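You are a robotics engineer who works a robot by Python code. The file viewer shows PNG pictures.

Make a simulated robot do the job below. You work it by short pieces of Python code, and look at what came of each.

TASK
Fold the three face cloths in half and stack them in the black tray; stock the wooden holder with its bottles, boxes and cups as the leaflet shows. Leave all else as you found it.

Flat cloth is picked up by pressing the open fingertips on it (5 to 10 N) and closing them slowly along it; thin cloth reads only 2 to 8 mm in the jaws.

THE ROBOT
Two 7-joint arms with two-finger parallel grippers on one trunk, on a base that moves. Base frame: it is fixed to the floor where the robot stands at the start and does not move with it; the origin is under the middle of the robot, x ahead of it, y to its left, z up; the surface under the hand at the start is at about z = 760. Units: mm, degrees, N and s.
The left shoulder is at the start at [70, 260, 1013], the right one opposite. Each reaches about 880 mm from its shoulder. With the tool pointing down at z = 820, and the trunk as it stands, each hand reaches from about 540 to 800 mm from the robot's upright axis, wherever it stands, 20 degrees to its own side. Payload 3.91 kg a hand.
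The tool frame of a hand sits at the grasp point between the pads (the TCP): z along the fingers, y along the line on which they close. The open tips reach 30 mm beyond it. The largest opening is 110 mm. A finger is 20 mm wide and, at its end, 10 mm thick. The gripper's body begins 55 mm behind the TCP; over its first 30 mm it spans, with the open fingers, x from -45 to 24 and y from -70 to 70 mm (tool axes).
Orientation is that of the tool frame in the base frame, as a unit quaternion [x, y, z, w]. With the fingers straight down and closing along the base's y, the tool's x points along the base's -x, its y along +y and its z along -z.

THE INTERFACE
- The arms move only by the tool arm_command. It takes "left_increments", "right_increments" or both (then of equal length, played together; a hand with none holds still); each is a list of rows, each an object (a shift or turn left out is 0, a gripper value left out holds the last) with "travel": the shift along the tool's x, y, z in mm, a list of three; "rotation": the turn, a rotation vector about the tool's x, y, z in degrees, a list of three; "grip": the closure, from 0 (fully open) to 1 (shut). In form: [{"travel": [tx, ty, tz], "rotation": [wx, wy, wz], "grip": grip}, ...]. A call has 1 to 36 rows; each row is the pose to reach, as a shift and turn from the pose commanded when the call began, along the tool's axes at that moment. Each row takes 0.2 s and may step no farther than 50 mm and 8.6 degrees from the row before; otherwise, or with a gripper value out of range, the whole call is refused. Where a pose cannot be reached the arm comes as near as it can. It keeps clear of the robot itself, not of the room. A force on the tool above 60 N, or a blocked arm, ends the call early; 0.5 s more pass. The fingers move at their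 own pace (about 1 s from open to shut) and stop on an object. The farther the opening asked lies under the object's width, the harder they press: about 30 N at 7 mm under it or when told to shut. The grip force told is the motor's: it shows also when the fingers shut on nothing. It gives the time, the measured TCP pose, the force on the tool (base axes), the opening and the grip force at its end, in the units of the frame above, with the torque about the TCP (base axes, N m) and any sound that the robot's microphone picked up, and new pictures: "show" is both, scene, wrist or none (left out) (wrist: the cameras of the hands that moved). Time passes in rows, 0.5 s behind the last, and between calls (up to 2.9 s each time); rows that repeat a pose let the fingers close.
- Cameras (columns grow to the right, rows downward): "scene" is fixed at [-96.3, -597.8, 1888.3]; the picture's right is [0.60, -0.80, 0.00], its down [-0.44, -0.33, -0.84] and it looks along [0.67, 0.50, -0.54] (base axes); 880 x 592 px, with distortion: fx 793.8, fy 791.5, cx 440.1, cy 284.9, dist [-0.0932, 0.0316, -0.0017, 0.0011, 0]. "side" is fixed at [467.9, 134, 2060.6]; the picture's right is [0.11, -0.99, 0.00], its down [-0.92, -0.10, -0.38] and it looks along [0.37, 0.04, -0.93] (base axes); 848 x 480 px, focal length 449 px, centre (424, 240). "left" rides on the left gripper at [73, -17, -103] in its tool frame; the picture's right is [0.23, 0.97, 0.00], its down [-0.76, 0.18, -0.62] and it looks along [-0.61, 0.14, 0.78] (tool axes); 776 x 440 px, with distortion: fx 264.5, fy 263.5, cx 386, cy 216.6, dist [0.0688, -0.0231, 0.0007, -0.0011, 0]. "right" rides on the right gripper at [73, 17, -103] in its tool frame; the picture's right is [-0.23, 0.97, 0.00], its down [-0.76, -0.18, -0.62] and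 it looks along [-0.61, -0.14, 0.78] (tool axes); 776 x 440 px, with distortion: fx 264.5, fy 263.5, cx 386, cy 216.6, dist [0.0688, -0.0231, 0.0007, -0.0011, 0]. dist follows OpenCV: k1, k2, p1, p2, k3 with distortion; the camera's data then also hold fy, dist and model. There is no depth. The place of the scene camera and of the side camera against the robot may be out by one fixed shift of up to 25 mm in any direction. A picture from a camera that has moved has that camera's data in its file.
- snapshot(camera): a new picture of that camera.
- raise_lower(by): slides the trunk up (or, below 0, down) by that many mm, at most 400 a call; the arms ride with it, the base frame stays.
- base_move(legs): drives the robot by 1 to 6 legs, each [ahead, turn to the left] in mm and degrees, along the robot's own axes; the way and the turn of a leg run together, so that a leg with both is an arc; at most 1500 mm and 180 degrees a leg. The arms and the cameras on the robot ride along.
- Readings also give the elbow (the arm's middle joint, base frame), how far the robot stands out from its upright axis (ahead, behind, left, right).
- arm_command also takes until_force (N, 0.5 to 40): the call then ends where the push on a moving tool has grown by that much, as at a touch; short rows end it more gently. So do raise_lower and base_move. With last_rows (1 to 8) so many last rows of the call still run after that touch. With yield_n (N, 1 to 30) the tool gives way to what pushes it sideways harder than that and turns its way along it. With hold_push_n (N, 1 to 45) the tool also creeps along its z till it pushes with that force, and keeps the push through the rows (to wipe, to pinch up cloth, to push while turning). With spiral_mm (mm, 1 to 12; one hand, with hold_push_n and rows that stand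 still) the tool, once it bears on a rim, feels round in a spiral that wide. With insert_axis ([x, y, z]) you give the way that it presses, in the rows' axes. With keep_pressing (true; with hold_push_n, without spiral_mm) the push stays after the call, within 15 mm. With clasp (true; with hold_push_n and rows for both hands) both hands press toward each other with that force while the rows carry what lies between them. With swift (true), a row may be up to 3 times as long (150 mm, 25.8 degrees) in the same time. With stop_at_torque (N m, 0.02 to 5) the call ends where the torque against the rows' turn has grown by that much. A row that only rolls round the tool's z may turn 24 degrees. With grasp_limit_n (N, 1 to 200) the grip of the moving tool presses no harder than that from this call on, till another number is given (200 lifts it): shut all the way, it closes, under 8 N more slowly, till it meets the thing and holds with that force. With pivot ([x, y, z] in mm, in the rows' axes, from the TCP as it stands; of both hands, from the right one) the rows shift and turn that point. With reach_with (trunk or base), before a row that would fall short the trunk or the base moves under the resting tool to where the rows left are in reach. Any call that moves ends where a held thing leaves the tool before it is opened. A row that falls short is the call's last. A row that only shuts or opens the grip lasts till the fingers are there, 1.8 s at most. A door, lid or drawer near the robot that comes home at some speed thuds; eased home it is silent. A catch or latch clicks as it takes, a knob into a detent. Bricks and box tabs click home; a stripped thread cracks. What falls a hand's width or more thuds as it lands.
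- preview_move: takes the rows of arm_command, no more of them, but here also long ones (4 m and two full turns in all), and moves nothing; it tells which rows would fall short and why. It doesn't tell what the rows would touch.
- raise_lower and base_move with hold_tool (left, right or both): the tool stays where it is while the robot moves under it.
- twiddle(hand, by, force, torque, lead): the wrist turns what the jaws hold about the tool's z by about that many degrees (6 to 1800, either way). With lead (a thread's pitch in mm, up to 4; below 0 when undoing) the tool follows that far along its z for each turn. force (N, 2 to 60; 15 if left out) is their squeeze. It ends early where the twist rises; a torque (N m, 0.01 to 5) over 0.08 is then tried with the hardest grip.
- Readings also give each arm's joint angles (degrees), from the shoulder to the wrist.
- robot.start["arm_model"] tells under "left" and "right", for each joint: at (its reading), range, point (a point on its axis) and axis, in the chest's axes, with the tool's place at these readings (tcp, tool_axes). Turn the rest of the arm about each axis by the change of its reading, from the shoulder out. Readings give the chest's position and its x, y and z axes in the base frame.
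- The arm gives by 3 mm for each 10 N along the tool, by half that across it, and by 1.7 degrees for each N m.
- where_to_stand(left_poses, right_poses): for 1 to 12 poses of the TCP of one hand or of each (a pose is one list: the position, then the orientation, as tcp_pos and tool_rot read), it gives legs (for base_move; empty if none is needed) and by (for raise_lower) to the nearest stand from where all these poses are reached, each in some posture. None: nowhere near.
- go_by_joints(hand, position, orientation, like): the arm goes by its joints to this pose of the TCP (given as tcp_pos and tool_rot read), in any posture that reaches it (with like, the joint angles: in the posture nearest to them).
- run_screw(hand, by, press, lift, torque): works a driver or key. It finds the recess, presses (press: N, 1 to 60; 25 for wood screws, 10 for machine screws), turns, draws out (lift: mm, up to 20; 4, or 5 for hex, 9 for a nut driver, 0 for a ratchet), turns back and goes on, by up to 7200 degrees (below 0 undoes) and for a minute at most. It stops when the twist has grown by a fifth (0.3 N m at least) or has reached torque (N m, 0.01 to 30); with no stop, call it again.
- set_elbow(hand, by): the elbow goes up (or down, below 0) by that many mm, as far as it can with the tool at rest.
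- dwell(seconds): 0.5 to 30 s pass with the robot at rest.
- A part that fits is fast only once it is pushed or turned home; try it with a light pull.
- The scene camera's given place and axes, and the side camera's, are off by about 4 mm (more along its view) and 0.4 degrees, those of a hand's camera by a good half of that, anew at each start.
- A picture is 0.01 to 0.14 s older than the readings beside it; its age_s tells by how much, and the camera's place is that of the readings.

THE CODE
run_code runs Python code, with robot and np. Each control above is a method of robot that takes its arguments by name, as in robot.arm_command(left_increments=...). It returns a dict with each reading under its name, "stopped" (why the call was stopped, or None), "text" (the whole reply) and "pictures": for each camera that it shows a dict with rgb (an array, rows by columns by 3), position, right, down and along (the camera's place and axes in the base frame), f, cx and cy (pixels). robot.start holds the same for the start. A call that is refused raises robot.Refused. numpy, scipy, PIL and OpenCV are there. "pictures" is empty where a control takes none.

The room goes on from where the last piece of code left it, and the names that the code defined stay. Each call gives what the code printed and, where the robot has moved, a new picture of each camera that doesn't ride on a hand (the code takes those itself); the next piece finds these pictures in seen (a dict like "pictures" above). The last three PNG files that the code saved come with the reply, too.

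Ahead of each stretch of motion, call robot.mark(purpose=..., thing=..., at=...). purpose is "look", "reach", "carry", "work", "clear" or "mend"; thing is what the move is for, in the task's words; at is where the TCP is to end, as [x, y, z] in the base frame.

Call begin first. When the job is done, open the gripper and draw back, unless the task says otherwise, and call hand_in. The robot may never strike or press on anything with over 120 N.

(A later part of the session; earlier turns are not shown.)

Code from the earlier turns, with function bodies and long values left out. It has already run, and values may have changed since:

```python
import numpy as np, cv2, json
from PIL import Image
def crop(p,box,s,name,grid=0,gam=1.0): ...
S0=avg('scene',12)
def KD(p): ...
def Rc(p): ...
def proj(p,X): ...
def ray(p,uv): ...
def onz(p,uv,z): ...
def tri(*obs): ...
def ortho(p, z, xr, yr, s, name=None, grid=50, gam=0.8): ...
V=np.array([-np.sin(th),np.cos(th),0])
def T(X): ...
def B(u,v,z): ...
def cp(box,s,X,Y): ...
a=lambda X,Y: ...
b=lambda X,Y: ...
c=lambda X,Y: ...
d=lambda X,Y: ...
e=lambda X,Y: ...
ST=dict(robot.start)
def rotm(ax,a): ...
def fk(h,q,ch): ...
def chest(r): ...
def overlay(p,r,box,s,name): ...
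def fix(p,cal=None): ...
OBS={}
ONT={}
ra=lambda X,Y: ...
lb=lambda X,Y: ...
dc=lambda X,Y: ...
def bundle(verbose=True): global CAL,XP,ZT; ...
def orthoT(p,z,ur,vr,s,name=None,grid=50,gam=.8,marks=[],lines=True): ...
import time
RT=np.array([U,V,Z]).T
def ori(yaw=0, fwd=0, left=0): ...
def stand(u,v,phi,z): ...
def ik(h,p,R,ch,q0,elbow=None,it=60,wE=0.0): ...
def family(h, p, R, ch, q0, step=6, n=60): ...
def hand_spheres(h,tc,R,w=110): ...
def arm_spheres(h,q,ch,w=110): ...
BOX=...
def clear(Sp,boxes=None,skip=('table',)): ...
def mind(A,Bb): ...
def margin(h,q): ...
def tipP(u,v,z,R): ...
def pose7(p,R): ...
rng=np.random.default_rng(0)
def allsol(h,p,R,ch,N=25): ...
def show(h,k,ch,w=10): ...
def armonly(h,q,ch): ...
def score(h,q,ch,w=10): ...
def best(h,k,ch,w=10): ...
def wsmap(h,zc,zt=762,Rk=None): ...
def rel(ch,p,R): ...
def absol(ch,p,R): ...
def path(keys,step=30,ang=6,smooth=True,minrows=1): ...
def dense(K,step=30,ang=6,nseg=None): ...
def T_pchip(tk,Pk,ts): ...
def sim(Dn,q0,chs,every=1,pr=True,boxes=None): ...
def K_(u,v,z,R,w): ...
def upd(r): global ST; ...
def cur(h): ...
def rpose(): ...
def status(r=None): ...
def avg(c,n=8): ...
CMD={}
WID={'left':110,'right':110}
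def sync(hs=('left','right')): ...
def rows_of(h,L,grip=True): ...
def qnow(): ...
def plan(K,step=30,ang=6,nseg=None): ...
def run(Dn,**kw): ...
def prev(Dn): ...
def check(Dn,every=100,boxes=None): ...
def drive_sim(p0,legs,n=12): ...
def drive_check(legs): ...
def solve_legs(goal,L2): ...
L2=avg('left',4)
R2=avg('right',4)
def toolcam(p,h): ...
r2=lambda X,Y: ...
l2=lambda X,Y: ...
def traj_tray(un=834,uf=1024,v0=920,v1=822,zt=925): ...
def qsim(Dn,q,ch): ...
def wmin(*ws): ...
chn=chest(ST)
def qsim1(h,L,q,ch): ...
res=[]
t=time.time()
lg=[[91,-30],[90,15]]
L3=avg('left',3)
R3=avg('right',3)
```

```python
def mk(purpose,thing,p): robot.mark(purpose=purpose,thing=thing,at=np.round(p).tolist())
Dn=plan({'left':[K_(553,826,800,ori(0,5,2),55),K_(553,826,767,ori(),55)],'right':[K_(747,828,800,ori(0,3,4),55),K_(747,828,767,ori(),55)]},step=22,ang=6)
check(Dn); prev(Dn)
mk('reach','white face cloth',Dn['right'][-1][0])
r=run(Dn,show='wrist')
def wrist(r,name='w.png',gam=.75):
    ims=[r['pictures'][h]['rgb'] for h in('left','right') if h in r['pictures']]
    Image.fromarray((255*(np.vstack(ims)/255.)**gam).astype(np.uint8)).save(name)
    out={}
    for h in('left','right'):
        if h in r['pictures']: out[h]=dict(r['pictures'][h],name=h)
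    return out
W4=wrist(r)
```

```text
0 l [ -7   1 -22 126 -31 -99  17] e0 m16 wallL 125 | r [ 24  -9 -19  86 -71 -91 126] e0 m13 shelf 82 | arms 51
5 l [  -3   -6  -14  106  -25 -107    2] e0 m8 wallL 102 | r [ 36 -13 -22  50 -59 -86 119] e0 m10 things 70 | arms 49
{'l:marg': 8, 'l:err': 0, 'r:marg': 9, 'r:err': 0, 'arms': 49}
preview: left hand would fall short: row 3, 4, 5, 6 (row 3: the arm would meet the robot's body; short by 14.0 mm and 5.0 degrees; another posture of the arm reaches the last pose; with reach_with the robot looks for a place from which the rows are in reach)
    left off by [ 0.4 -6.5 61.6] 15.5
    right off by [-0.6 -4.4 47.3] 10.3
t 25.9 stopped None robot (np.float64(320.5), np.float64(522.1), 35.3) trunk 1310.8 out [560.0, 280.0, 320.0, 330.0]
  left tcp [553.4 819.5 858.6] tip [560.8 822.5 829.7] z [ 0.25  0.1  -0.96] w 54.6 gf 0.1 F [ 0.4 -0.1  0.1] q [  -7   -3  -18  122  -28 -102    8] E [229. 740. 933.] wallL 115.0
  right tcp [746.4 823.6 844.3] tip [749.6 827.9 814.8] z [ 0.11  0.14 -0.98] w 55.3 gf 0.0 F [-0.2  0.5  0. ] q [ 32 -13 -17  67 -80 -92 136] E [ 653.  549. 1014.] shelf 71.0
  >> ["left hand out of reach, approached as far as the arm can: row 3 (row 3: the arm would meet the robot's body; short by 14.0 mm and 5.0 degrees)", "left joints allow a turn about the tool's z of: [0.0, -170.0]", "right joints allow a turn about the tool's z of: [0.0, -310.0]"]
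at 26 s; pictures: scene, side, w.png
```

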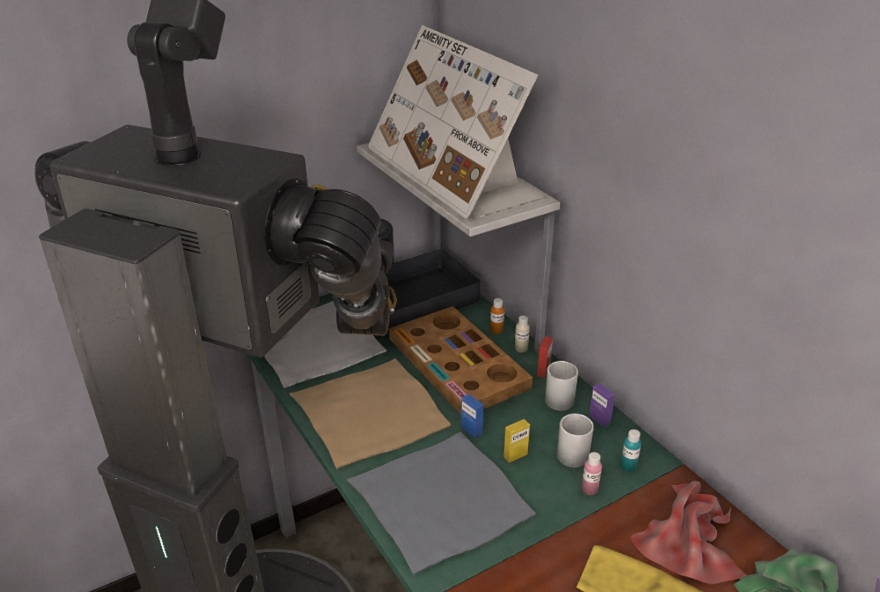

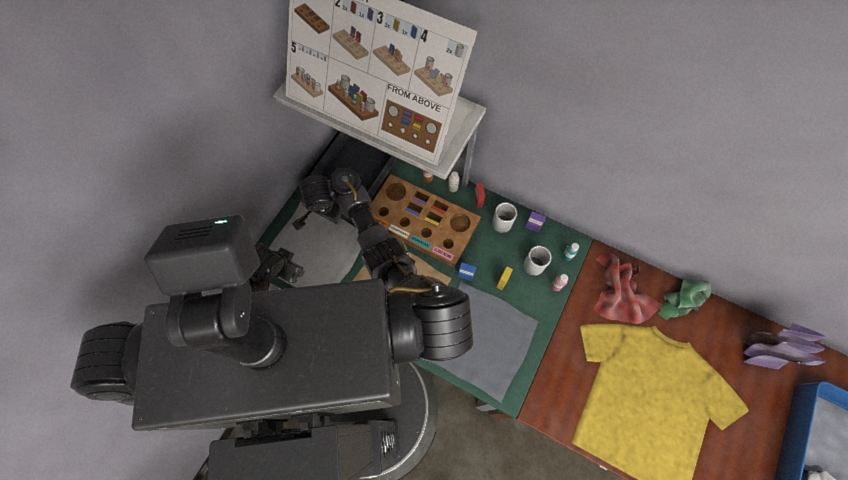

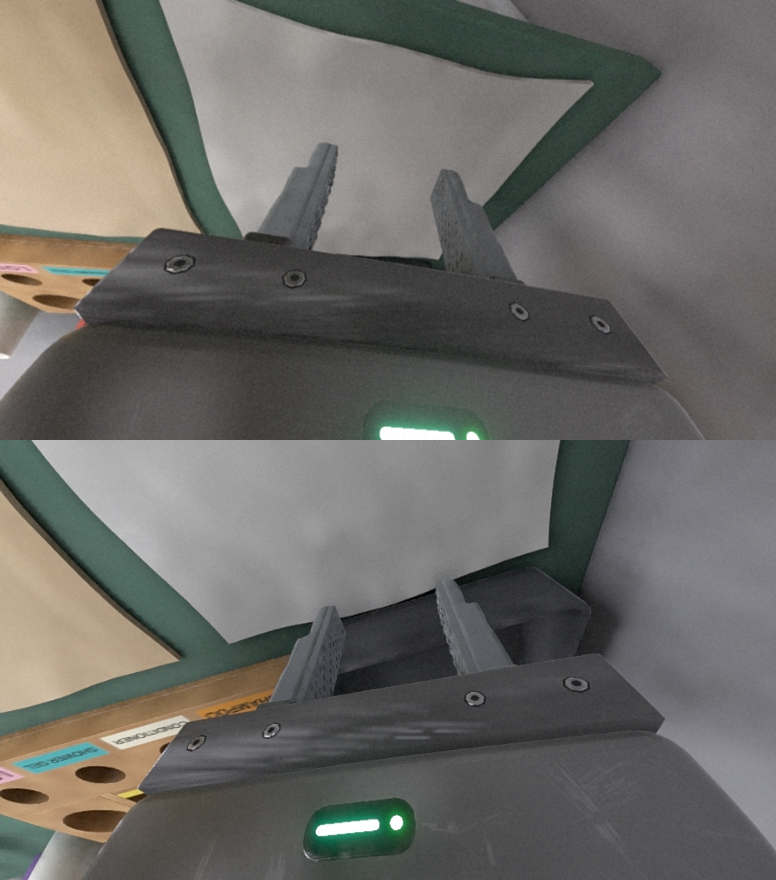

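```python
def selfc(h,q,ch):
    Sp=arm_spheres(h,q,ch,10); cam=Sp[-2:-1]
    Q=(Sp[2:16,:3]-ch[0])@ch[1]
    body=clear(np.c_[Q@RT.T,Sp[2:16,3]],{'b':([-80,-188,-165],[125,188,88])})['b']
    return round(mind(cam,Sp[8:14])),body
ch=chest(ST); q=qnow()
for h in q: print(h,selfc(h,q[h],ch))
print('earlier',selfc('left',np.array([-4,6,-28,128,-36,-97,29.]),ch))
for h,k in(('left',K_(553,826,762,ori(),55)),('right',K_(747,828,762,ori(),55))):
  for zc in(1310,1345):
    c2=stand(*rpose(),zc); print(h,zc)
    for qq in family(h,k[0],k[1],c2,q[h],step=14,n=20): print('   ',qq.round().astype(int),T(fk(h,qq,c2)[0][3]).round(),selfc(h,qq,c2))
for h in q:
    print('now',h)
    for qq in family(h,*cur(h),ch,q[h],step=14,n=20): print('   ',qq.round().astype(int),T(fk(h,qq,ch)[0][3]).round(),selfc(h,qq,ch))
```

```text
left (-13, 6.0)
right (100, -7.0)
earlier (11, 27.0)
left 1310
    [  -1  -20    9  102  -69 -111   22] [321. 688. 953.] (-14, -33.0)
    [  -2  -16    3  103  -58 -109   18] [303. 700. 946.] (-12, -25.0)
    [  -3  -13   -3  104  -47 -108   13] [287. 713. 940.] (-13, -17.0)
    [  -3   -9   -9  105  -36 -107    8] [274. 727. 936.] (-16, -9.0)
    [  -3   -6  -14  106  -25 -106    3] [263. 742. 934.] (-19, -2.0)
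    [  -2   -3  -20  106  -13 -105   -3] [255. 758. 932.] (-22, 5.0)
    [  -1    0  -25  106   -2 -105   -8] [250. 775. 931.] (-23, 12.0)
    [   0    3  -31  106    9 -105  -13] [249. 792. 931.] (-24, 18.0)
    [   2    5  -36  106   20 -106  -19] [250. 810. 933.] (-24, 23.0)
    [   4    7  -42  105   32 -106  -24] [254. 827. 935.] (-23, 28.0)
    [   7    9  -48  105   43 -107  -29] [261. 845. 938.] (-21, 32.0)
    [  10   11  -54  104   53 -108  -34] [271. 862. 943.] (-18, 35.0)
    [  14   12  -61  103   64 -110  -38] [283. 879. 949.] (-17, 38.0)
    [  18   13  -67  101   75 -113  -43] [298. 896. 957.] (-19, 40.0)
left 1345
    [   2  -16    7   93  -81 -106   39] [319. 719. 981.] (5, -22.0)
    [   0  -13    2   95  -71 -104   33] [302. 727. 976.] (5, -16.0)
    [  -1  -10   -3   96  -60 -102   27] [288. 734. 972.] (4, -10.0)
    [  -2   -8   -7   98  -49 -101   20] [275. 741. 970.] (-1, -5.0)
    [  -2   -6  -12   99  -38 -100   13] [265. 749. 968.] (-6, -0.0)
    [ -2  -4 -16 100 -26 -99   7] [256. 757. 967.] (-11, 5.0)
    [ -2  -2 -20 100 -15 -99   0] [250. 765. 966.] (-14, 9.0)
    [ -2   0 -25 100  -4 -99  -7] [247. 775. 966.] (-17, 13.0)
    [ -1   2 -29 100   8 -99 -13] [246. 784. 966.] (-17, 16.0)
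    [  0   3 -34 100  19 -99 -20] [247. 794. 966.] (-17, 19.0)
    [  2   5 -38  99  30 -99 -27] [251. 804. 967.] (-15, 21.0)
    [   4    6  -43   99   41 -100  -33] [257. 815. 969.] (-11, 23.0)
    [   6    6  -47   97   52 -101  -40] [265. 825. 971.] (-7, 25.0)
    [   9    7  -52   96   63 -102  -46] [276. 836. 974.] (-3, 26.0)
    [  11    8  -57   94   74 -104  -53] [288. 847. 977.] (-1, 27.0)
right 1310
    [ 30 -22 -28  51  58 -86  13] [ 596.  593. 1026.] (8, -30.0)
    [ 29 -20 -31  55  50 -89  22] [ 601.  579. 1016.] (12, -29.0)
    [ 28 -18 -32  58  40 -91  31] [ 605.  568. 1009.] (18, -27.0)
    [ 27 -17 -31  60  30 -92  40] [ 608.  559. 1003.] (26, -25.0)
    [ 27 -16 -30  62  20 -93  49] [ 611.  552. 1000.] (35, -23.0)
    [ 26 -15 -28  63   9 -93  58] [614. 548. 998.] (43, -22.0)
    [ 26 -14 -26  63  -2 -93  67] [618. 545. 997.] (52, -20.0)
    [ 27 -14 -24  63 -12 -93  76] [622. 545. 998.] (60, -18.0)
    [ 28 -14 -22  62 -23 -92  84] [ 628.  546. 1001.] (68, -16.0)
    [ 29 -14 -21  60 -33 -92  93] [ 636.  548. 1005.] (76, -14.0)
    [ 31 -13 -20  57 -43 -90 102] [ 646.  552. 1011.] (83, -10.0)
    [ 33 -13 -21  54 -52 -88 112] [ 657.  557. 1019.] (91, -6.0)
    [ 36 -12 -23  50 -60 -85 121] [ 671.  562. 1030.] (99, -1.0)
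    [ 39 -11 -27  46 -67 -80 130] [ 686.  568. 1042.] (106, 5.0)
    [ 43 -10 -34  43 -71 -73 137] [ 700.  573. 1056.] (113, 10.0)
    [ 46  -9 -42  41 -74 -66 144] [ 712.  579. 1069.] (119, 15.0)
    [ 49  -8 -50  40 -75 -57 150] [ 721.  584. 1082.] (123, 19.0)
    [ 52  -8 -60  40 -75 -49 156] [ 729.  590. 1095.] (126, 22.0)
    [ 55  -8 -69  40 -75 -40 161] [ 735.  595. 1107.] (125, 25.0)
    [ 58  -8 -78  41 -74 -32 166] [ 740.  600. 1119.] (122, 27.0)
    [ 61  -8 -88  43 -72 -24 171] [ 745.  605. 1131.] (118, 29.0)
right 1345
    [ 29 -22 -23  47  43 -80  24] [ 593.  587. 1056.] (24, -32.0)
    [ 28 -20 -26  50  35 -83  33] [ 598.  575. 1047.] (28, -30.0)
    [ 27 -18 -27  53  25 -84  42] [ 604.  564. 1041.] (35, -28.0)
    [ 27 -17 -27  54  15 -85  52] [ 609.  557. 1037.] (43, -25.0)
    [ 27 -15 -27  55   5 -86  61] [ 616.  551. 1035.] (52, -22.0)
    [ 27 -14 -26  55  -5 -86  70] [ 623.  548. 1035.] (61, -18.0)
    [ 28 -13 -26  54 -16 -85  80] [ 631.  547. 1037.] (69, -15.0)
    [ 30 -13 -25  53 -26 -84  89] [ 641.  548. 1041.] (78, -11.0)
    [ 32 -12 -26  50 -35 -82  98] [ 653.  550. 1048.] (86, -7.0)
    [ 34 -11 -28  47 -44 -80 108] [ 666.  555. 1056.] (95, -2.0)
    [ 37 -10 -31  44 -51 -75 117] [ 679.  561. 1068.] (103, 3.0)
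    [ 41 -10 -37  40 -57 -70 125] [ 692.  568. 1081.] (110, 8.0)
    [ 44  -9 -44  37 -61 -63 133] [ 703.  576. 1095.] (116, 12.0)
    [ 47  -9 -52  34 -64 -55 140] [ 710.  585. 1109.] (121, 15.0)
    [ 50 -10 -60  32 -66 -47 146] [ 715.  593. 1122.] (125, 17.0)
    [ 53 -10 -70  31 -67 -39 152] [ 718.  601. 1133.] (124, 18.0)
    [ 56 -11 -79  31 -67 -31 157] [ 720.  608. 1143.] (121, 19.0)
    [ 58 -11 -88  32 -66 -23 163] [ 721.  614. 1152.] (118, 20.0)
    [ 60 -12 -98  33 -65 -15 169] [ 722.  619. 1161.] (113, 21.0)
now left
    [  -8  -18    2  121  -60 -105   16] [279. 665. 950.] (-8, -30.0)
    [  -8  -13   -5  122  -50 -104   14] [259. 688. 942.] (-9, -18.0)
    [  -8   -8  -11  122  -39 -103   11] [242. 713. 936.] (-11, -6.0)
    [  -7   -3  -18  122  -28 -102    8] [229. 740. 932.] (-13, 6.0)
    [  -5    2  -24  123  -17 -102    6] [220. 767. 931.] (-14, 17.0)
    [  -3    6  -31  123   -6 -102    3] [216. 796. 932.] (-16, 27.0)
    [  -1   10  -38  123    5 -102    0] [216. 824. 935.] (-18, 37.0)
    [   3   14  -45  123   16 -102   -3] [219. 851. 940.] (-19, 45.0)
    [   7   17  -52  122   26 -102   -6] [227. 878. 946.] (-20, 51.0)
    [  11   19  -60  122   37 -103   -8] [238. 902. 954.] (-21, 57.0)
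    [  16   21  -67  122   47 -103  -11] [253. 924. 964.] (-22, 61.0)
    [  21   22  -75  122   57 -104  -13] [271. 944. 975.] (-23, 63.0)
    [  26   23  -83  121   67 -105  -15] [291. 962. 988.] (-24, 65.0)
    [  32   22  -92  121   76 -106  -17] [ 314.  976. 1002.] (-25, 65.0)
now right
    [ 29 -19 -39  66  82 -91  -4] [ 601.  573. 1015.] (-6, -29.0)
    [ 28 -16 -42  69  75 -93   5] [ 608.  560. 1007.] (-5, -25.0)
    [ 27 -14 -43  72  65 -95  15] [ 612.  547. 1000.] (0, -22.0)
    [ 26 -13 -42  75  55 -95  24] [614. 537. 994.] (8, -20.0)
    [ 25 -12 -41  77  45 -95  33] [614. 528. 989.] (16, -19.0)
    [ 24 -11 -39  79  34 -95  41] [613. 521. 985.] (24, -17.0)
    [ 23 -11 -37  80  24 -95  50] [612. 516. 982.] (33, -17.0)
    [ 22 -11 -34  81  13 -95  58] [611. 513. 980.] (41, -16.0)
    [ 22 -11 -31  81   2 -95  66] [610. 512. 979.] (49, -16.0)
    [ 22 -11 -28  81  -9 -95  74] [610. 513. 980.] (57, -16.0)
    [ 22 -11 -25  80 -20 -95  82] [611. 515. 981.] (64, -17.0)
    [ 23 -12 -22  79 -31 -95  91] [614. 519. 984.] (71, -17.0)
    [ 24 -13 -20  77 -42 -95  99] [617. 524. 988.] (77, -17.0)
    [ 25 -13 -18  75 -52 -95 108] [623. 530. 992.] (83, -16.0)
    [ 27 -13 -16  73 -62 -95 117] [630. 537. 999.] (89, -14.0)
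    [ 29 -13 -16  70 -72 -94 126] [ 640.  543. 1006.] (94, -11.0)
    [ 32 -13 -17  67 -80 -92 136] [ 653.  549. 1015.] (100, -7.0)
at 26 s; pictures: none, as the robot has not moved
```

```python
def probe(h,keys,step=10,ang=2):
    Dn=plan({h:keys},step,ang); r=robot.preview_move(**{h+'_increments':rows_of(h,Dn[h])})
    q=qnow()[h]; ch=chest(ST); o=[]
    for p,R,w in Dn[h]:
        q,e_=ik(h,p,R,ch,q); o.append((selfc(h,q,ch),int(q[1]),int(q[5]),int(q[6])))
    print(r['text'][:200]); print('    ',o[::max(1,len(o)//6)],o[-1],len(o))
probe('left',[K_(553,826,765,ori(0,14,6),55)])
probe('left',[K_(553,826,765,ori(0,10,3),55)])
probe('left',[K_(553,826,765,ori(0,10,0),55)])
probe('left',[K_(553,826,765,ori(0,7,0),55)])
probe('left',[K_(560,822,830,ori(0,5,6),55)])
probe('left',[K_(560,780,830,ori(0,25,6),55)])
probe('left',[K_(560,870,830,ori(0,14,6),55),K_(560,870,800,ori(0,0,0),55)])
probe('right',[K_(747,828,765,ori(),55)])
```

```text
every row is in reach
     [((-10, 9.0), -1, -100, 9), ((-7, 12.0), 0, -98, 11), ((-4, 15.0), 0, -97, 12), ((-1, 18.0), 2, -95, 14), ((2, 22.0), 3, -93, 16), ((6, 25.0), 4, -91, 17), ((9, 29.0), 6, -90, 19)] ((9, 29.0), 6, -90, 19) 7
every row is in reach
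     [((-12, 7.0), -2, -101, 8), ((-11, 8.0), -2, -100, 8), ((-10, 8.0), -1, -99, 8), ((-8, 9.0), -1, -98, 8), ((-7, 10.0), -1, -97, 8), ((-6, 11.0), -1, -96, 8), ((-5, 11.0), 0, -95, 8)] ((-5, 11.0), 0, -95, 8) 7
every row is in reach
     [((-12, 5.0), -3, -101, 7), ((-12, 5.0), -3, -100, 6), ((-12, 4.0), -3, -99, 4), ((-12, 3.0), -4, -98, 3), ((-11, 2.0), -4, -97, 2), ((-11, 1.0), -4, -96, 1), ((-11, 1.0), -5, -95, 0)] ((-11, 1.0), -5, -95, 0) 7
every row is in reach
     [((-13, 5.0), -3, -101, 7), ((-13, 4.0), -3, -101, 6), ((-14, 3.0), -4, -100, 4), ((-14, 2.0), -4, -100, 3), ((-14, 1.0), -4, -99, 2), ((-14, 1.0), -5, -99, 1), ((-14, -0.0), -5, -99, 0)] ((-14, -0.0), -5, -99, 0) 7
left hand would fall short: row 2, 3, 4, 5 (row 2: the arm would meet the robot's body; short by 2.0 mm and 4.0 degrees; another posture of the arm reaches the last pose; with reach_with the robot loo
     [((-15, 4.0), -3, -104, 8), ((-17, 3.0), -4, -106, 8), ((-18, 1.0), -4, -109, 8), ((-20, -0.0), -5, -111, 7), ((-21, -1.0), -5, -113, 7)] ((-21, -1.0), -5, -113, 7) 5
every row is in reach
     [((-9, 9.0), -1, -100, 10), ((-4, 13.0), 0, -98, 14), ((1, 17.0), 1, -96, 17), ((7, 23.0), 4, -94, 22), ((15, 30.0), 7, -92, 28), ((24, 39.0), 10, -90, 36)] ((24, 39.0), 10, -90, 36) 6
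left hand would fall short: row 3, 4, 5, 6, 7, 8, 9, 10, 11, 12, 13 (row 3: the arm would meet the robot's body; short by 9.0 mm and 0.0 degrees; another posture of the arm reaches the last pose; with
     [((-15, 4.0), -3, -102, 4), ((-18, 2.0), -4, -102, -1), ((-20, 1.0), -5, -102, -4), ((-24, -3.0), -7, -105, -6), ((-26, -5.0), -7, -108, -7), ((-28, -6.0), -8, -110, -7), ((-29, -7.0), -8, -112, -7)] ((-29, -7.0), -8, -112, -7) 13
every row is in reach
     [((101, -4.0), -12, -89, 135), ((102, -2.0), -11, -88, 134), ((103, -0.0), -11, -86, 133), ((104, 1.0), -11, -84, 131), ((104, 3.0), -11, -82, 129), ((105, 4.0), -11, -80, 127)] ((105, 4.0), -11, -80, 127) 6
at 26 s; pictures: scene, side
```

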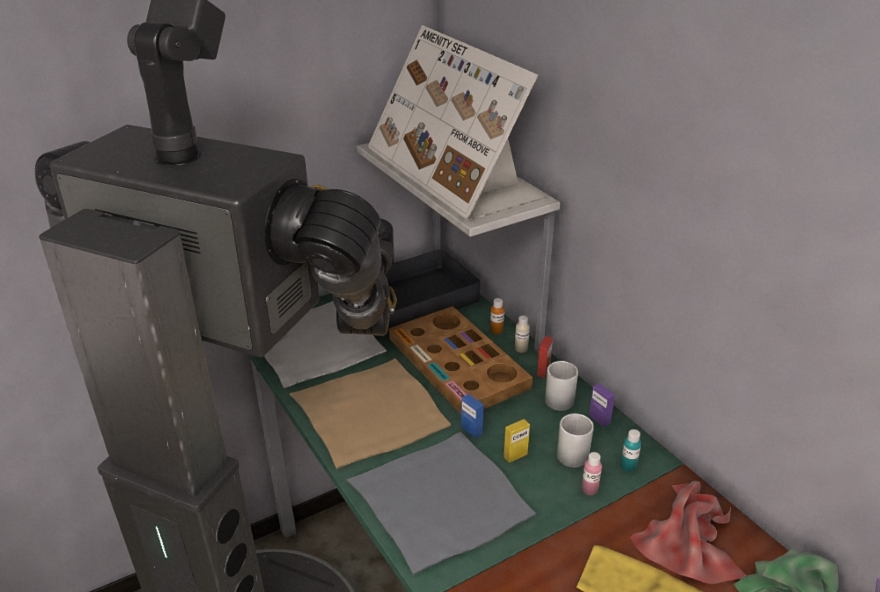

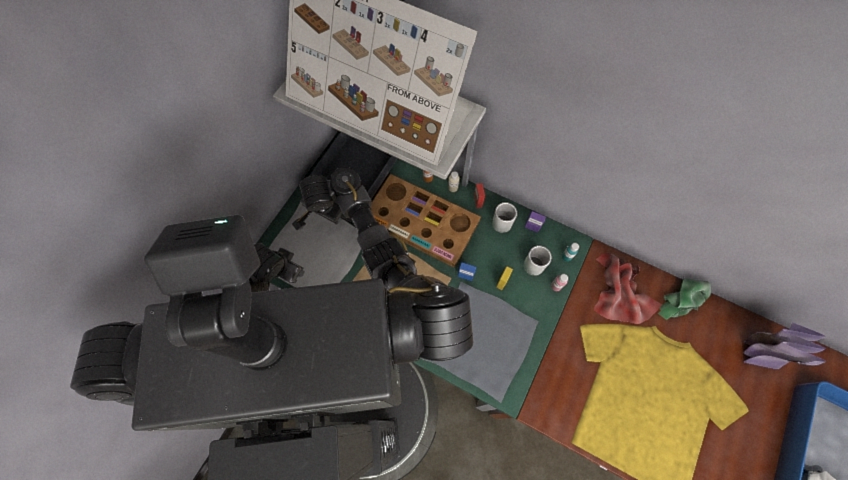

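```python
def metrics(h,q,c_,wd,e_):
    Sp=arm_spheres(h,q,c_,wd)
    cl=clear(Sp,skip=('table','things','tab2')); cl.update(clear(Sp[:16],{k:BOX[k] for k in('things','tab2')})); cl['marg']=3*margin(h,q)+10; cl['err']=100-100*e_
    cl['cam']=2*(mind(Sp[-2:-1],Sp[8:14])+15)+15
    Q=(Sp[2:16,:3]-c_[0])@c_[1]; cl['body']=1.5*(clear(np.c_[Q@RT.T,Sp[2:16,3]],{'b':([-80,-188,-165],[125,188,88])})['b']+8)+15
    return cl,Sp
def qsim1(h,L,q,ch,log=None):
    w={}
    for i,(p,R,wd) in enumerate(L):
        c_=ch[i] if isinstance(ch,list) else ch
        q,e_=ik(h,p,R,c_,q,it=12); cl,Sp=metrics(h,q,c_,wd,e_)
        if log is not None: log.append((q,cl,Sp))
        for k_,v_ in cl.items(): w[k_]=min(w.get(k_,1e9),round(v_))
    return q,w
def worst(w): k=min(w,key=w.get); return (k,w[k])
u0,v0,ph0=rpose(); res=[]; t=time.time()
for zA in(1345,1365,1385):
    chA=stand(u0,v0,ph0,zA); dz=zA-1310.6
    KA={'left':[(CMD['left'][0]+[0,0,dz],CMD['left'][1],55),K_(553,826,800,ori(0,8,3),55),K_(553,826,762,ori(),55),K_(553,826,810,ori(0,12,6),5),K_(565,835,870,ori(0,24,14),5),K_(640,865,925,ori(0,32,20),5)],
        'right':[(CMD['right'][0]+[0,0,dz],CMD['right'][1],55),K_(747,828,800,ori(0,3,3),55),K_(747,828,762,ori(),55),K_(747,828,810,ori(0,7,7),5),K_(759,835,870,ori(0,18,20),5),K_(834,865,922,ori(0,30,32),5)]}
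    DA=dense(KA,45,8); qA={}
    for h in KA:
        qA[h],w=qsim1(h,DA[h],qnow()[h],chA); print(zA,h,worst(w),qA[h].round())
    for d_ in(0,50,100):
      for zB in(1260,1290,1320,zA):
        a_=np.radians(ph0); sB=(u0+d_*np.cos(a_),v0+d_*np.sin(a_),ph0); chB=stand(*sB,zB); tt=traj_tray(832,1026); o={}
        tt['left'][0]=K_(730,905,925,ori(0,32,22),5); tt['right'][0]=K_(924,905,908,ori(0,32,36),5)
        for h in KA:
            k0=(KA[h][-1][0]+d_*chA[1][:,0],KA[h][-1][1],5)
            q2,w2=qsim1(h,[k0]*3,qA[h],[stand(*sB,z) for z in np.linspace(zA,zB,4)[1:]])
            L=dense({h:[k0]+tt[h]},45,8)[h]
            base=worst(qsim1(h,L,q2,chB)[1]); bs=(('',-999),)
            if h=='right':
              for qq in family(h,*k0[:2],chB,q2,step=16,n=9):
                w3=worst(qsim1(h,L,qq,chB)[1])
                if w3[1]>bs[0][1]: bs=(w3,qq.round().astype(int).tolist(),round(fk(h,qq,chB)[0][3][2]-fk(h,q2,chB)[0][3][2]))
            o[h]=(worst(w2),base,bs)
        res.append((min(o['left'][0][1],o['left'][1][1],o['right'][0][1],o['right'][2][0][1]),(zA,d_,zB),o['left'][:2],o['right']))
for x in sorted(res,key=lambda x:-x[0])[:14]: print(x)
print(time.time()-t)
```

```text
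1345 left ('wallL', -2) [ 15.  17. -44. 123. -37. -95.  48.]
1345 right ('shelf', 3) [ 48.  14. -70.  91. -32. -68. 141.]
1365 left ('wallL', -39) [ 21.  22. -55. 120. -31. -91.  54.]
1365 right ('shelf', 3) [ 48.  15. -74.  89. -26. -66. 138.]
1385 left ('wallL', -71) [ 28.  26. -68. 117. -21. -88.  57.]
1385 right ('shelf', 5) [ 47.  15. -78.  86. -20. -64. 135.]
(21, (1345, 0, 1260), (('marg', 29), ('wallL', 21)), (('shelf', 23), ('shelf', -33), (('shelf', 32), [31, 3, -46, 101, 15, -85, 69], -39)))
(10, (1345, 0, 1290), (('wallL', 20), ('wallL', 10)), (('shelf', 14), ('shelf', -34), (('shelf', 33), [29, 2, -47, 98, 22, -80, 63], -62)))
(1, (1365, 0, 1260), (('wallL', 1), ('wallL', 20)), (('shelf', 16), ('shelf', -30), (('shelf', 33), [31, 3, -47, 101, 18, -85, 66], -35)))
(-4, (1345, 0, 1320), (('wallL', 8), ('wallL', -4)), (('shelf', 7), ('shelf', -35), (('shelf', 16), [25, 1, -46, 95, 25, -75, 58], -83)))
(-7, (1345, 50, 1260), (('wallL', 3), ('wallL', 10)), (('shelf', -7), ('shelf', -26), (('shelf', 33), [31, 3, -46, 101, 15, -85, 69], -39)))
(-10, (1365, 0, 1290), (('wallL', -10), ('wallL', 10)), (('shelf', 10), ('shelf', -32), (('body', 32), [28, 2, -47, 98, 24, -80, 61], -59)))
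(-21, (1345, 50, 1290), (('wallL', -9), ('wallL', -2)), (('shelf', -21), ('shelf', -52), (('shelf', 33), [29, 2, -47, 98, 22, -80, 63], -62)))
(-22, (1365, 0, 1320), (('wallL', -22), ('wallL', -8)), (('shelf', 5), ('shelf', -33), (('shelf', 17), [25, 0, -46, 95, 27, -74, 56], -80)))
(-26, (1345, 100, 1260), (('wallL', -26), ('wallL', 1)), (('shelf', -24), ('shelf', -20), (('shelf', 26), [32, 4, -39, 101, -21, -85, 99], -33)))
(-28, (1365, 50, 1260), (('wallL', -28), ('wallL', 4)), (('shelf', -20), ('shelf', -22), (('shelf', 34), [31, 3, -47, 101, 18, -85, 66], -35)))
(-32, (1385, 0, 1260), (('wallL', -32), ('wallL', 10)), (('shelf', 13), ('shelf', -27), (('body', 33), [31, 2, -47, 101, 22, -85, 63], -31)))
(-33, (1345, 50, 1320), (('wallL', -21), ('wallL', -20)), (('shelf', -33), ('shelf', -63), (('shelf', 34), [25, 1, -46, 95, 25, -75, 58], -83)))
(-38, (1345, 100, 1290), (('wallL', -38), ('wallL', -13)), (('shelf', -24), ('shelf', -45), (('shelf', 33), [29, 2, -47, 98, 22, -80, 63], -62)))
(-39, (1365, 50, 1290), (('wallL', -39), ('wallL', -10)), (('shelf', -32), ('shelf', -49), (('shelf', 34), [28, 2, -47, 98, 24, -80, 61], -59)))
7.210745334625244
at 26 s; pictures: none, as the robot has not moved
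```

```python
def lower_elbow(h,q,p,R,ch,by=200):
    F=family(h,p,R,ch,q,step=8,n=22); i=int(np.argmin([np.abs(f-q).max() for f in F]))
    ez=[fk(h,f,ch)[0][3][2] for f in F]; z0=ez[i]
    for sg in(1,-1):
        j=i
        while 0<=j+sg<len(F) and ez[j+sg]<ez[j] and selfc(h,F[j+sg],ch)[1]>-8 and z0-ez[j]<by: j+=sg
        if j!=i: return F[j],round(ez[j]-z0)
    return q,0
zA,zB=1345,1265; chA=stand(u0,v0,ph0,zA); chB=stand(u0,v0,ph0,zB); dz=zA-1310.6
def ev(h,x,pr=False):
    du=0 if h=='left' else 194; vv=826 if h=='left' else 828
    uM,vM=630,850
    A=[(CMD[h][0]+[0,0,dz],CMD[h][1],55),K_(553+du,vv,800,ori(0,8,3) if h=='left' else ori(0,3,3),55),K_(553+du,vv,762,ori(),55),K_(553+du,vv,810,ori(0,x[0]*.35,x[1]*.35),5),K_(570+du,830,875,ori(0,x[0]*.75,x[1]*.75),5),K_(uM+du,vM,922,ori(0,x[0],x[1]),5)]
    q,w1=qsim1(h,dense({h:A},45,8)[h],qnow()[h],chA)
    q,w2=qsim1(h,[A[-1]]*3,q,[stand(u0,v0,ph0,z) for z in np.linspace(zA,zB,4)[1:]]); de=0
    if h=='right': q,de=lower_elbow(h,q,*A[-1][:2],chB)
    C=[A[-1],K_(730+du,895,925 if h=='left' else 908,ori(0,x[2],x[3]),5),K_(832+du,915,925 if h=='left' else 885,ori(0,x[4],x[5]),5),K_(832+du,915,865,ori(0,x[6],x[7]),5),K_(832+du,815,775,ori(0,x[8],x[9]),5)]
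    q3,w3=qsim1(h,dense({h:C},45,8)[h],q,chB)
    if pr: print(h,np.round(x),worst(w1),worst(w2),de,q.round(),{k:v for k,v in w3.items() if v<45},q3.round())
    return min(min(w.values()) for w in(w1,w2,w3))
XB={}
for h,x,lo,hi in(('left',[38,10,32,10,26,10,20,8,12,8],[20,0,15,0,15,0,10,0,5,5],[42,25,42,25,40,25,35,25,16,14]),('right',[28,28,30,33,30,34,28,30,20,14],[10,10,15,15,15,15,15,15,10,8],[36,40,36,42,34,42,32,40,22,15])):
    x=np.array(x,float); f=ev(h,x); t=time.time()
    while time.time()-t<12:
        y=np.clip(x+rng.normal(0,4,10)*(rng.random(10)<.5),lo,hi); g=ev(h,y)
        if g>f: x,f=y,g
    XB[h]=x; ev(h,x,True)
```

```text
left [32. 16. 31. 25. 17. 15. 15. 18. 16. 14.] ('cam', 24) ('cam', 24) 0 [   7.    1.  -28.  134.  -26. -108.   16.] {'shelf': 40, 'wallL': 30, 'marg': 35, 'cam': 33, 'body': 24} [ 37. -11. -46.  64. -21. -83.  32.]
right [29. 28. 33. 33. 31. 39. 31. 30. 20. 14.] ('shelf', 24) ('shelf', 39) -15 [ 30.   2. -39. 103. -18. -91.  94.] {'shelf': 24} [ 49.   4. -29.  41. -29. -58.  86.]
at 26 s; pictures: none, as the robot has not moved
```

```python
def check(Dn,boxes=None,pr=False):
    q=qnow(); ch=chest(ST); logs={}; ok=True
    for h in Dn:
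        logs[h]=[]; qe,w=qsim1(h,Dn[h],q[h],ch,logs[h])
        if boxes:
            for (qq,cl,Sp) in logs[h]:
                for k_,v_ in clear(Sp[16:],boxes,skip=()).items(): w[k_]=min(w.get(k_,1e9),v_)
        print('sim',h,len(Dn[h]),'rows',qe.round().astype(int),{k:v for k,v in w.items() if v<40})
        if min(w[k] for k in('shelf','leaf','wallL','wallB','post','post2','things','tab2'))<8: ok=False
    other={h:arm_spheres(h,q[h],ch,WID[h]) for h in q}; n=len(next(iter(Dn.values())))
    dd=min(mind(*[(logs[h][i][2] if h in logs else other[h])[3:] for h in('left','right')]) for i in range(n)); print('arms',round(dd))
    r=robot.preview_move(**{h+'_increments':rows_of(h,L) for h,L in Dn.items()}); print('preview:',r['text'][:330])
    return ok and r['text'].startswith('every row')
mk('reach','white face cloth',tipP(747,828,762,ori()))
r=upd(robot.raise_lower(by=36)); sync(); status()
Dn=plan({'left':[K_(553,826,800,ori(0,8,3),55),K_(553,826,767,ori(),55)],'right':[K_(747,828,800,ori(0,3,3),55),K_(747,828,767,ori(),55)]},step=22,ang=6)
if check(Dn):
    r=run(Dn,show='wrist'); W4=wrist(r)
```

```text
t 27.0 stopped None robot (np.float64(320.5), np.float64(522.1), 35.3) trunk 1347.1 out [560.0, 280.0, 320.0, 330.0]
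  left tcp [554.1 820.  894.1] tip [561.5 823.  865.2] z [ 0.25  0.1  -0.96] w 54.6 gf 0.0 F [0.2 0.1 0. ] q [  -7   -3  -18  122  -28 -102    9] E [228. 741. 969.] wallL 115.0
  right tcp [746.  823.2 880.1] tip [749.3 827.6 850.6] z [ 0.11  0.15 -0.98] w 55.3 gf 0.1 F [0.3 0.8 0.2] q [ 31 -13 -17  67 -80 -92 135] E [ 651.  548. 1049.] shelf 49.0
sim left 5 rows [  -2   -4  -15  100  -27 -100    6] {'cam': 22, 'body': 33}
sim right 5 rows [ 40 -10 -35  41 -56 -72 123] {'marg': 38, 'body': 24}
arms 49
preview: every row is in reach
t 28.5 stopped None robot (np.float64(320.5), np.float64(522.1), 35.3) trunk 1346.3 out [580.0, 280.0, 320.0, 330.0]
  left tcp [552.5 826.2 797.1] tip [552.6 826.2 767.1] z [ 0.  0. -1.] w 54.6 gf 0.0 F [ 0.3 -0.1  0.1] q [  -3   -4  -15  100  -26 -100    6] E [256. 753. 968.] wallL 102.0
  right tcp [747.5 828.4 797.6] tip [747.5 828.4 767.6] z [-0. -0. -1.] w 55.3 gf 0.0 F [-0.4  0.1  0.2] q [ 39 -11 -33  42 -54 -74 120] E [ 685.  564. 1077.] shelf 84.0
  >> ["left joints allow a turn about the tool's z of: [70.0, -220.0]", "right joints allow a turn about the tool's z of: [60.0, -360.0]"]
at 29 s; pictures: scene, side, w.png
```

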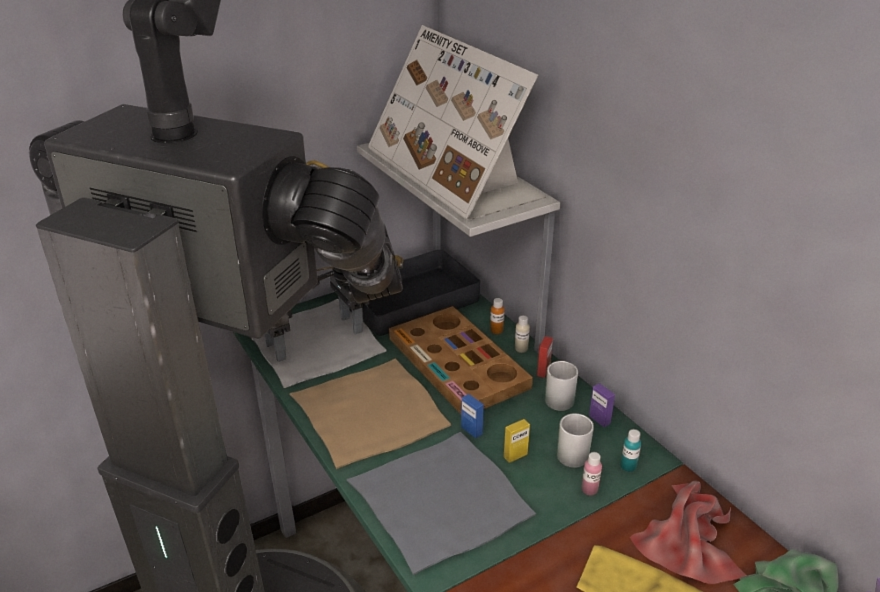

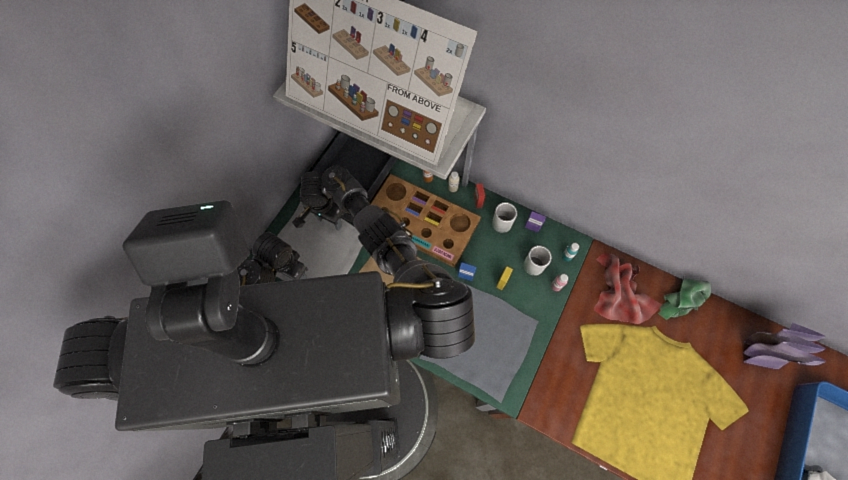

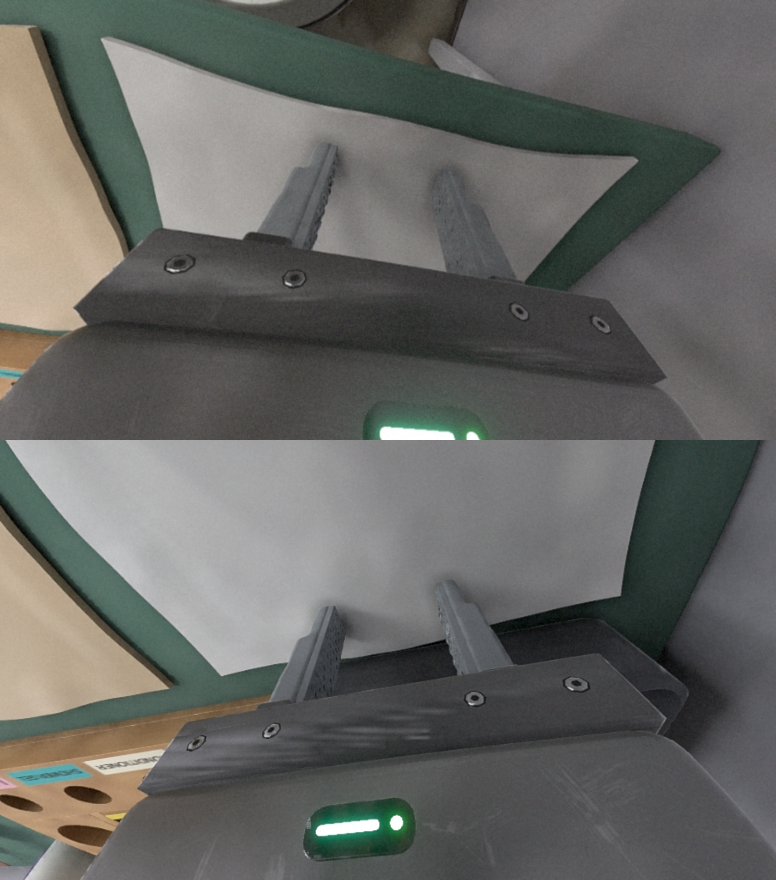

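```python
for h,uvs in(('left',[(102,39),(639,159)]),('right',[(220,235),(621,156)])):
    print(h,[T(onz(fix(W4[h]),uv,763)) for uv in uvs])
def pinch(w0,hs=('left','right'),n0=5,n=12,F=7):
    ws=[w0]*n0+list(np.linspace(w0,0,n+1)[1:])+[0,0]
    Dn={h:[(CMD[h][0],CMD[h][1],w) for w in ws] for h in hs}
    return run(Dn,hold_push_n=F,show='wrist')
mk('work','white face cloth',tipP(747,828,762,ori()))
r=pinch(55); W5=wrist(r)
```

```text
left [array([520.5, 699.6, 763. ]), array([515.3, 958.7, 763. ])]
right [array([771.7, 703. , 763. ]), array([768.7, 956.8, 763. ])]
    left off by [-0.1 -0.4 -3.4] 0.6
    right off by [ 0.3  0.8 -3.8] 0.3
t 35.2 stopped None robot (np.float64(320.5), np.float64(522.1), 35.3) trunk 1346.3 out [580.0, 280.0, 320.0, 330.0]
  left tcp [552.9 825.6 793.6] tip [553.  825.8 763.6] z [ 0.    0.01 -1.  ] w 4.4 gf 29.9 F [0.3 0.6 7.4] q [ -2  -3 -16 100 -26 -99   7] E [255. 757. 968.] wallL 103.0
  right tcp [747.3 828.8 793.2] tip [747.2 828.8 763.2] z [-0.  0. -1.] w 4.1 gf 30.1 F [-0.4 -1.9  6.6] q [ 39 -11 -34  41 -52 -73 118] E [ 684.  564. 1078.] shelf 88.0
  >> ["left joints allow a turn about the tool's z of: [90.0, -230.0]", "right joints allow a turn about the tool's z of: [60.0, -360.0]"]
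at 35 s; pictures: scene, side, w.png
```

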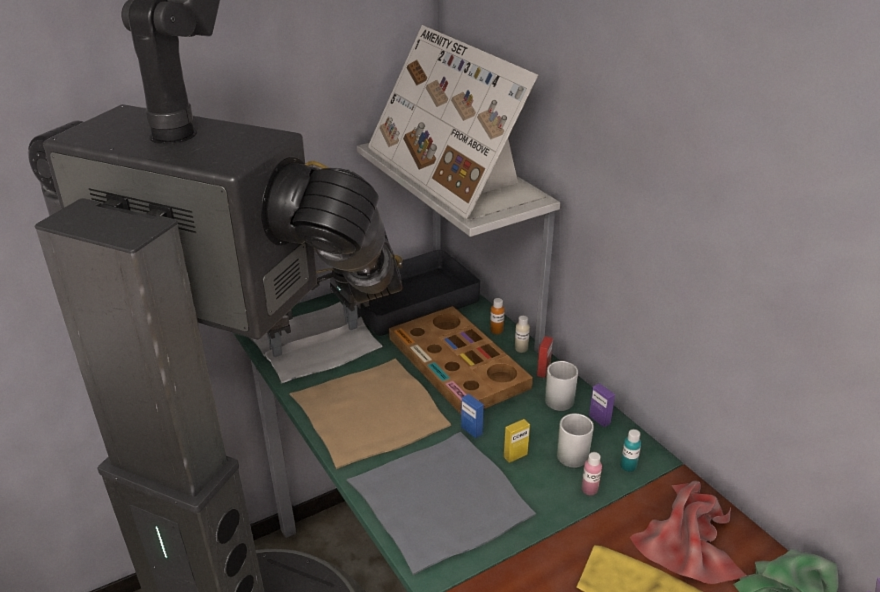

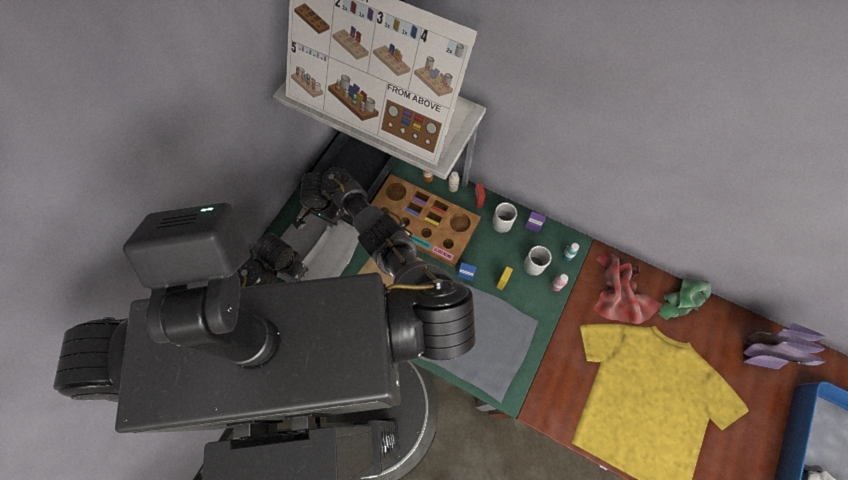

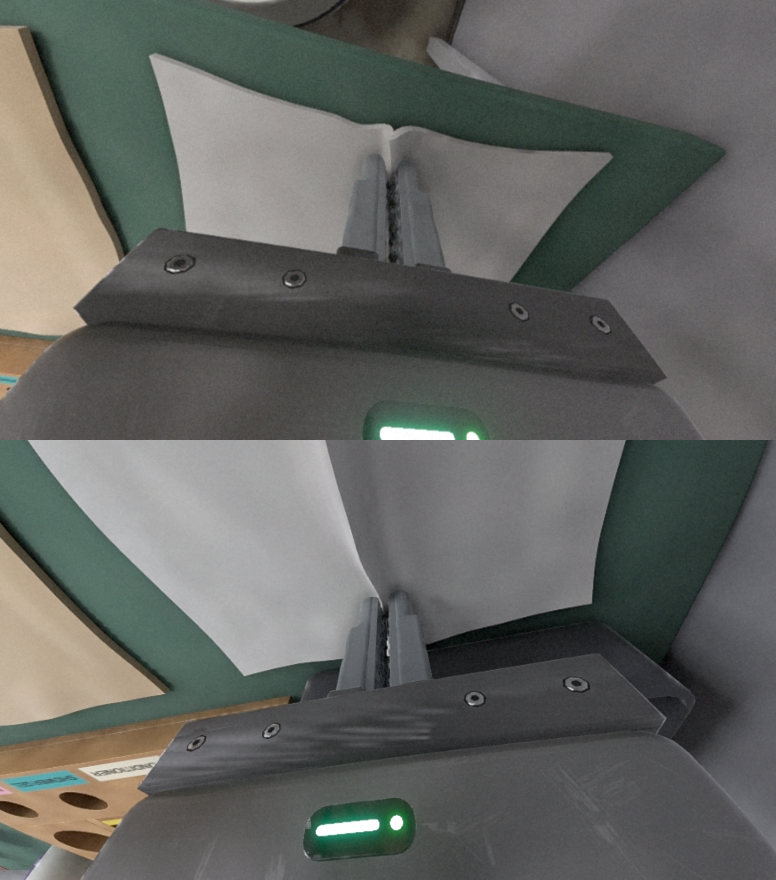

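```python
def liftkeys(h):
    x=XB[h]; du=0 if h=='left' else 194; vv=826 if h=='left' else 828
    return [K_(553+du,vv,810,ori(0,x[0]*.35,x[1]*.35),0),K_(570+du,830,875,ori(0,x[0]*.75,x[1]*.75),0),K_(630+du,850,922,ori(0,x[0],x[1]),0)]
Dn=plan({h:liftkeys(h) for h in('left','right')},step=16,ang=4)
if check(Dn):
    mk('work','white face cloth',Dn['right'][-1][0])
    r=run(Dn,show='wrist'); W6=wrist(r)
```

```text
sim left 14 rows [ 10  15 -39 124 -34 -93  42] {'wallL': 26, 'cam': 28}
sim right 14 rows [ 42  12 -60  92 -40 -74 137] {'shelf': 33, 'body': 33}
arms 39
preview: every row is in reach
    left off by [ 1.2  1.2 -3.1] 0.6
    right off by [-1.  -0.1 -4. ] 0.5
t 39.2 stopped None robot (np.float64(320.5), np.float64(522.1), 35.3) trunk 1345.8 out [610.0, 280.0, 410.0, 380.0]
  left tcp [615.6 843.2 943.2] tip [631.1 851.  918.8] z [ 0.52  0.26 -0.81] w 4.2 gf 30.3 F [ 3.9  0.  -0.3] q [ 10  15 -39 124 -33 -92  40] E [253. 887. 985.] wallL 26.0
  right tcp [808.9 836.4 940.8] tip [822.8 850.  917.9] z [ 0.46  0.45 -0.76] w 4.1 gf 30.3 F [-4.1  2.5  1.6] q [ 42  12 -60  92 -40 -74 137] E [ 770.  458. 1076.] shelf 34.0
  >> ["left joints allow a turn about the tool's z of: [220.0, -140.0]", "right joints allow a turn about the tool's z of: [140.0, -360.0]"]
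at 39 s; pictures: scene, side, w.png
```

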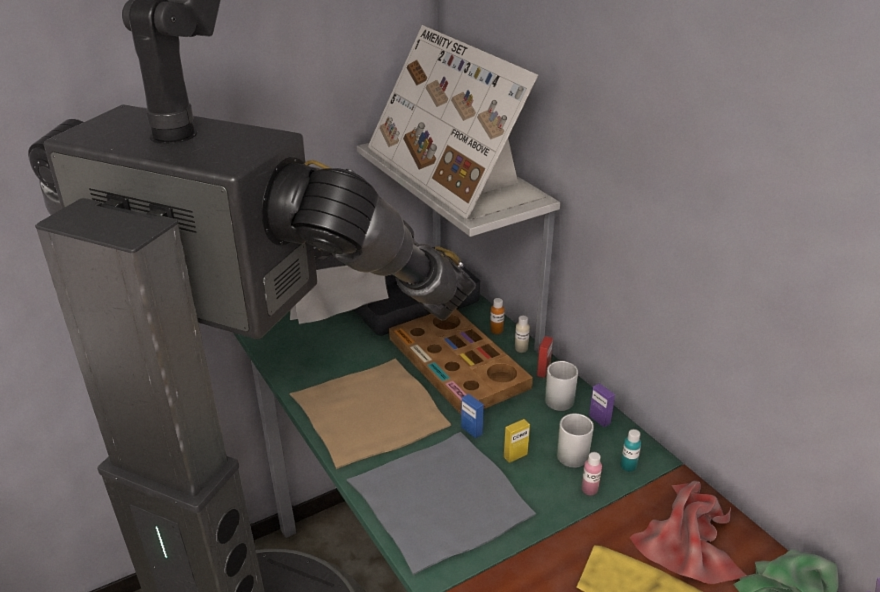

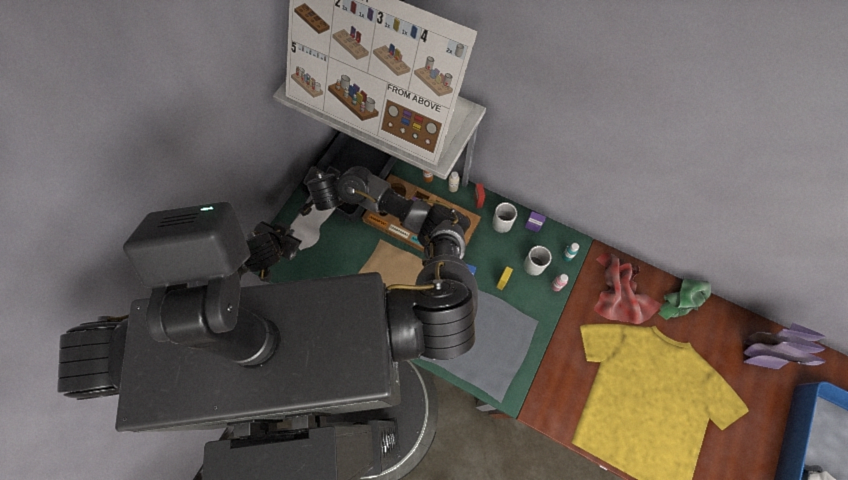

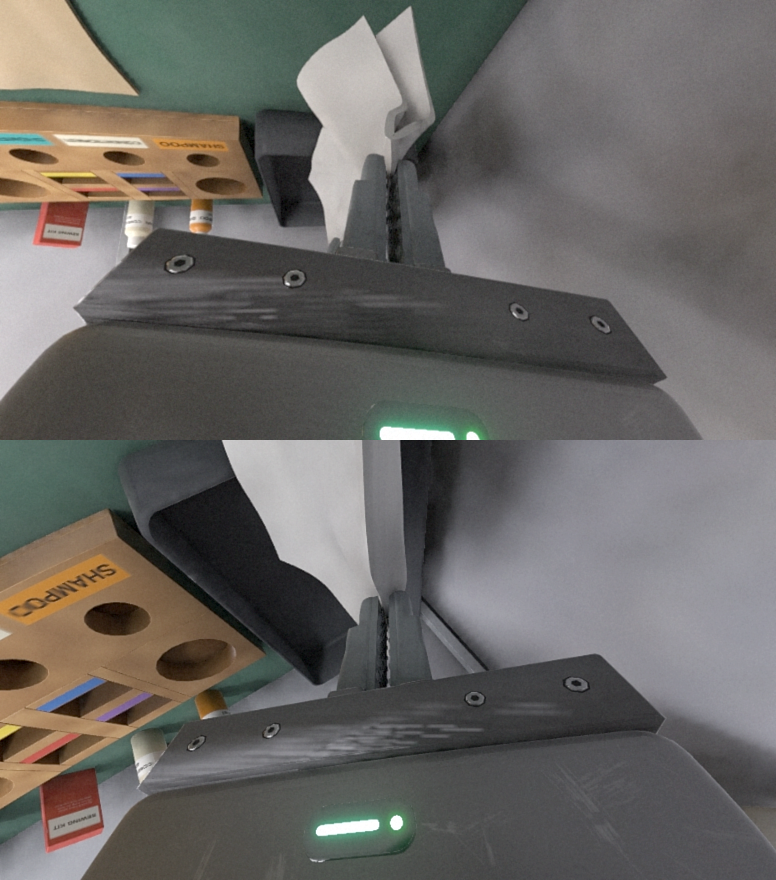

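```python
S6=avg('scene',5); D6=avg('side',5)
crop(S6,(270,230,420,350),7,'a.png',10,gam=.6)
crop(D6,(250,150,380,290),6,'b.png',10,gam=.6)
Sf=fix(S6)
def onv(p,uv,v):
    d_=ray(p,uv); o=np.array(p['position']); return o+d_*(v-o@V)/(d_@V)
print(tri((Sf,(297,323)),(fix(W6['left']),(364,16))), T(tri((Sf,(297,323)),(fix(W6['left']),(364,16)))[0]))
print(T(tri((Sf,(291,319)),(fix(W6['left']),(411,7)))[0]))
print(T(onv(Sf,(388,297),848)))
```

```text
(array([892.63986525, 558.5043861 , 809.2454116 ]), array([4.1, 4.1])) [621.4 850.1 809.2]
[618.1 882.6 800.6]
[856.8 848.  797. ]
at 41 s; pictures: a.png, b.png
```

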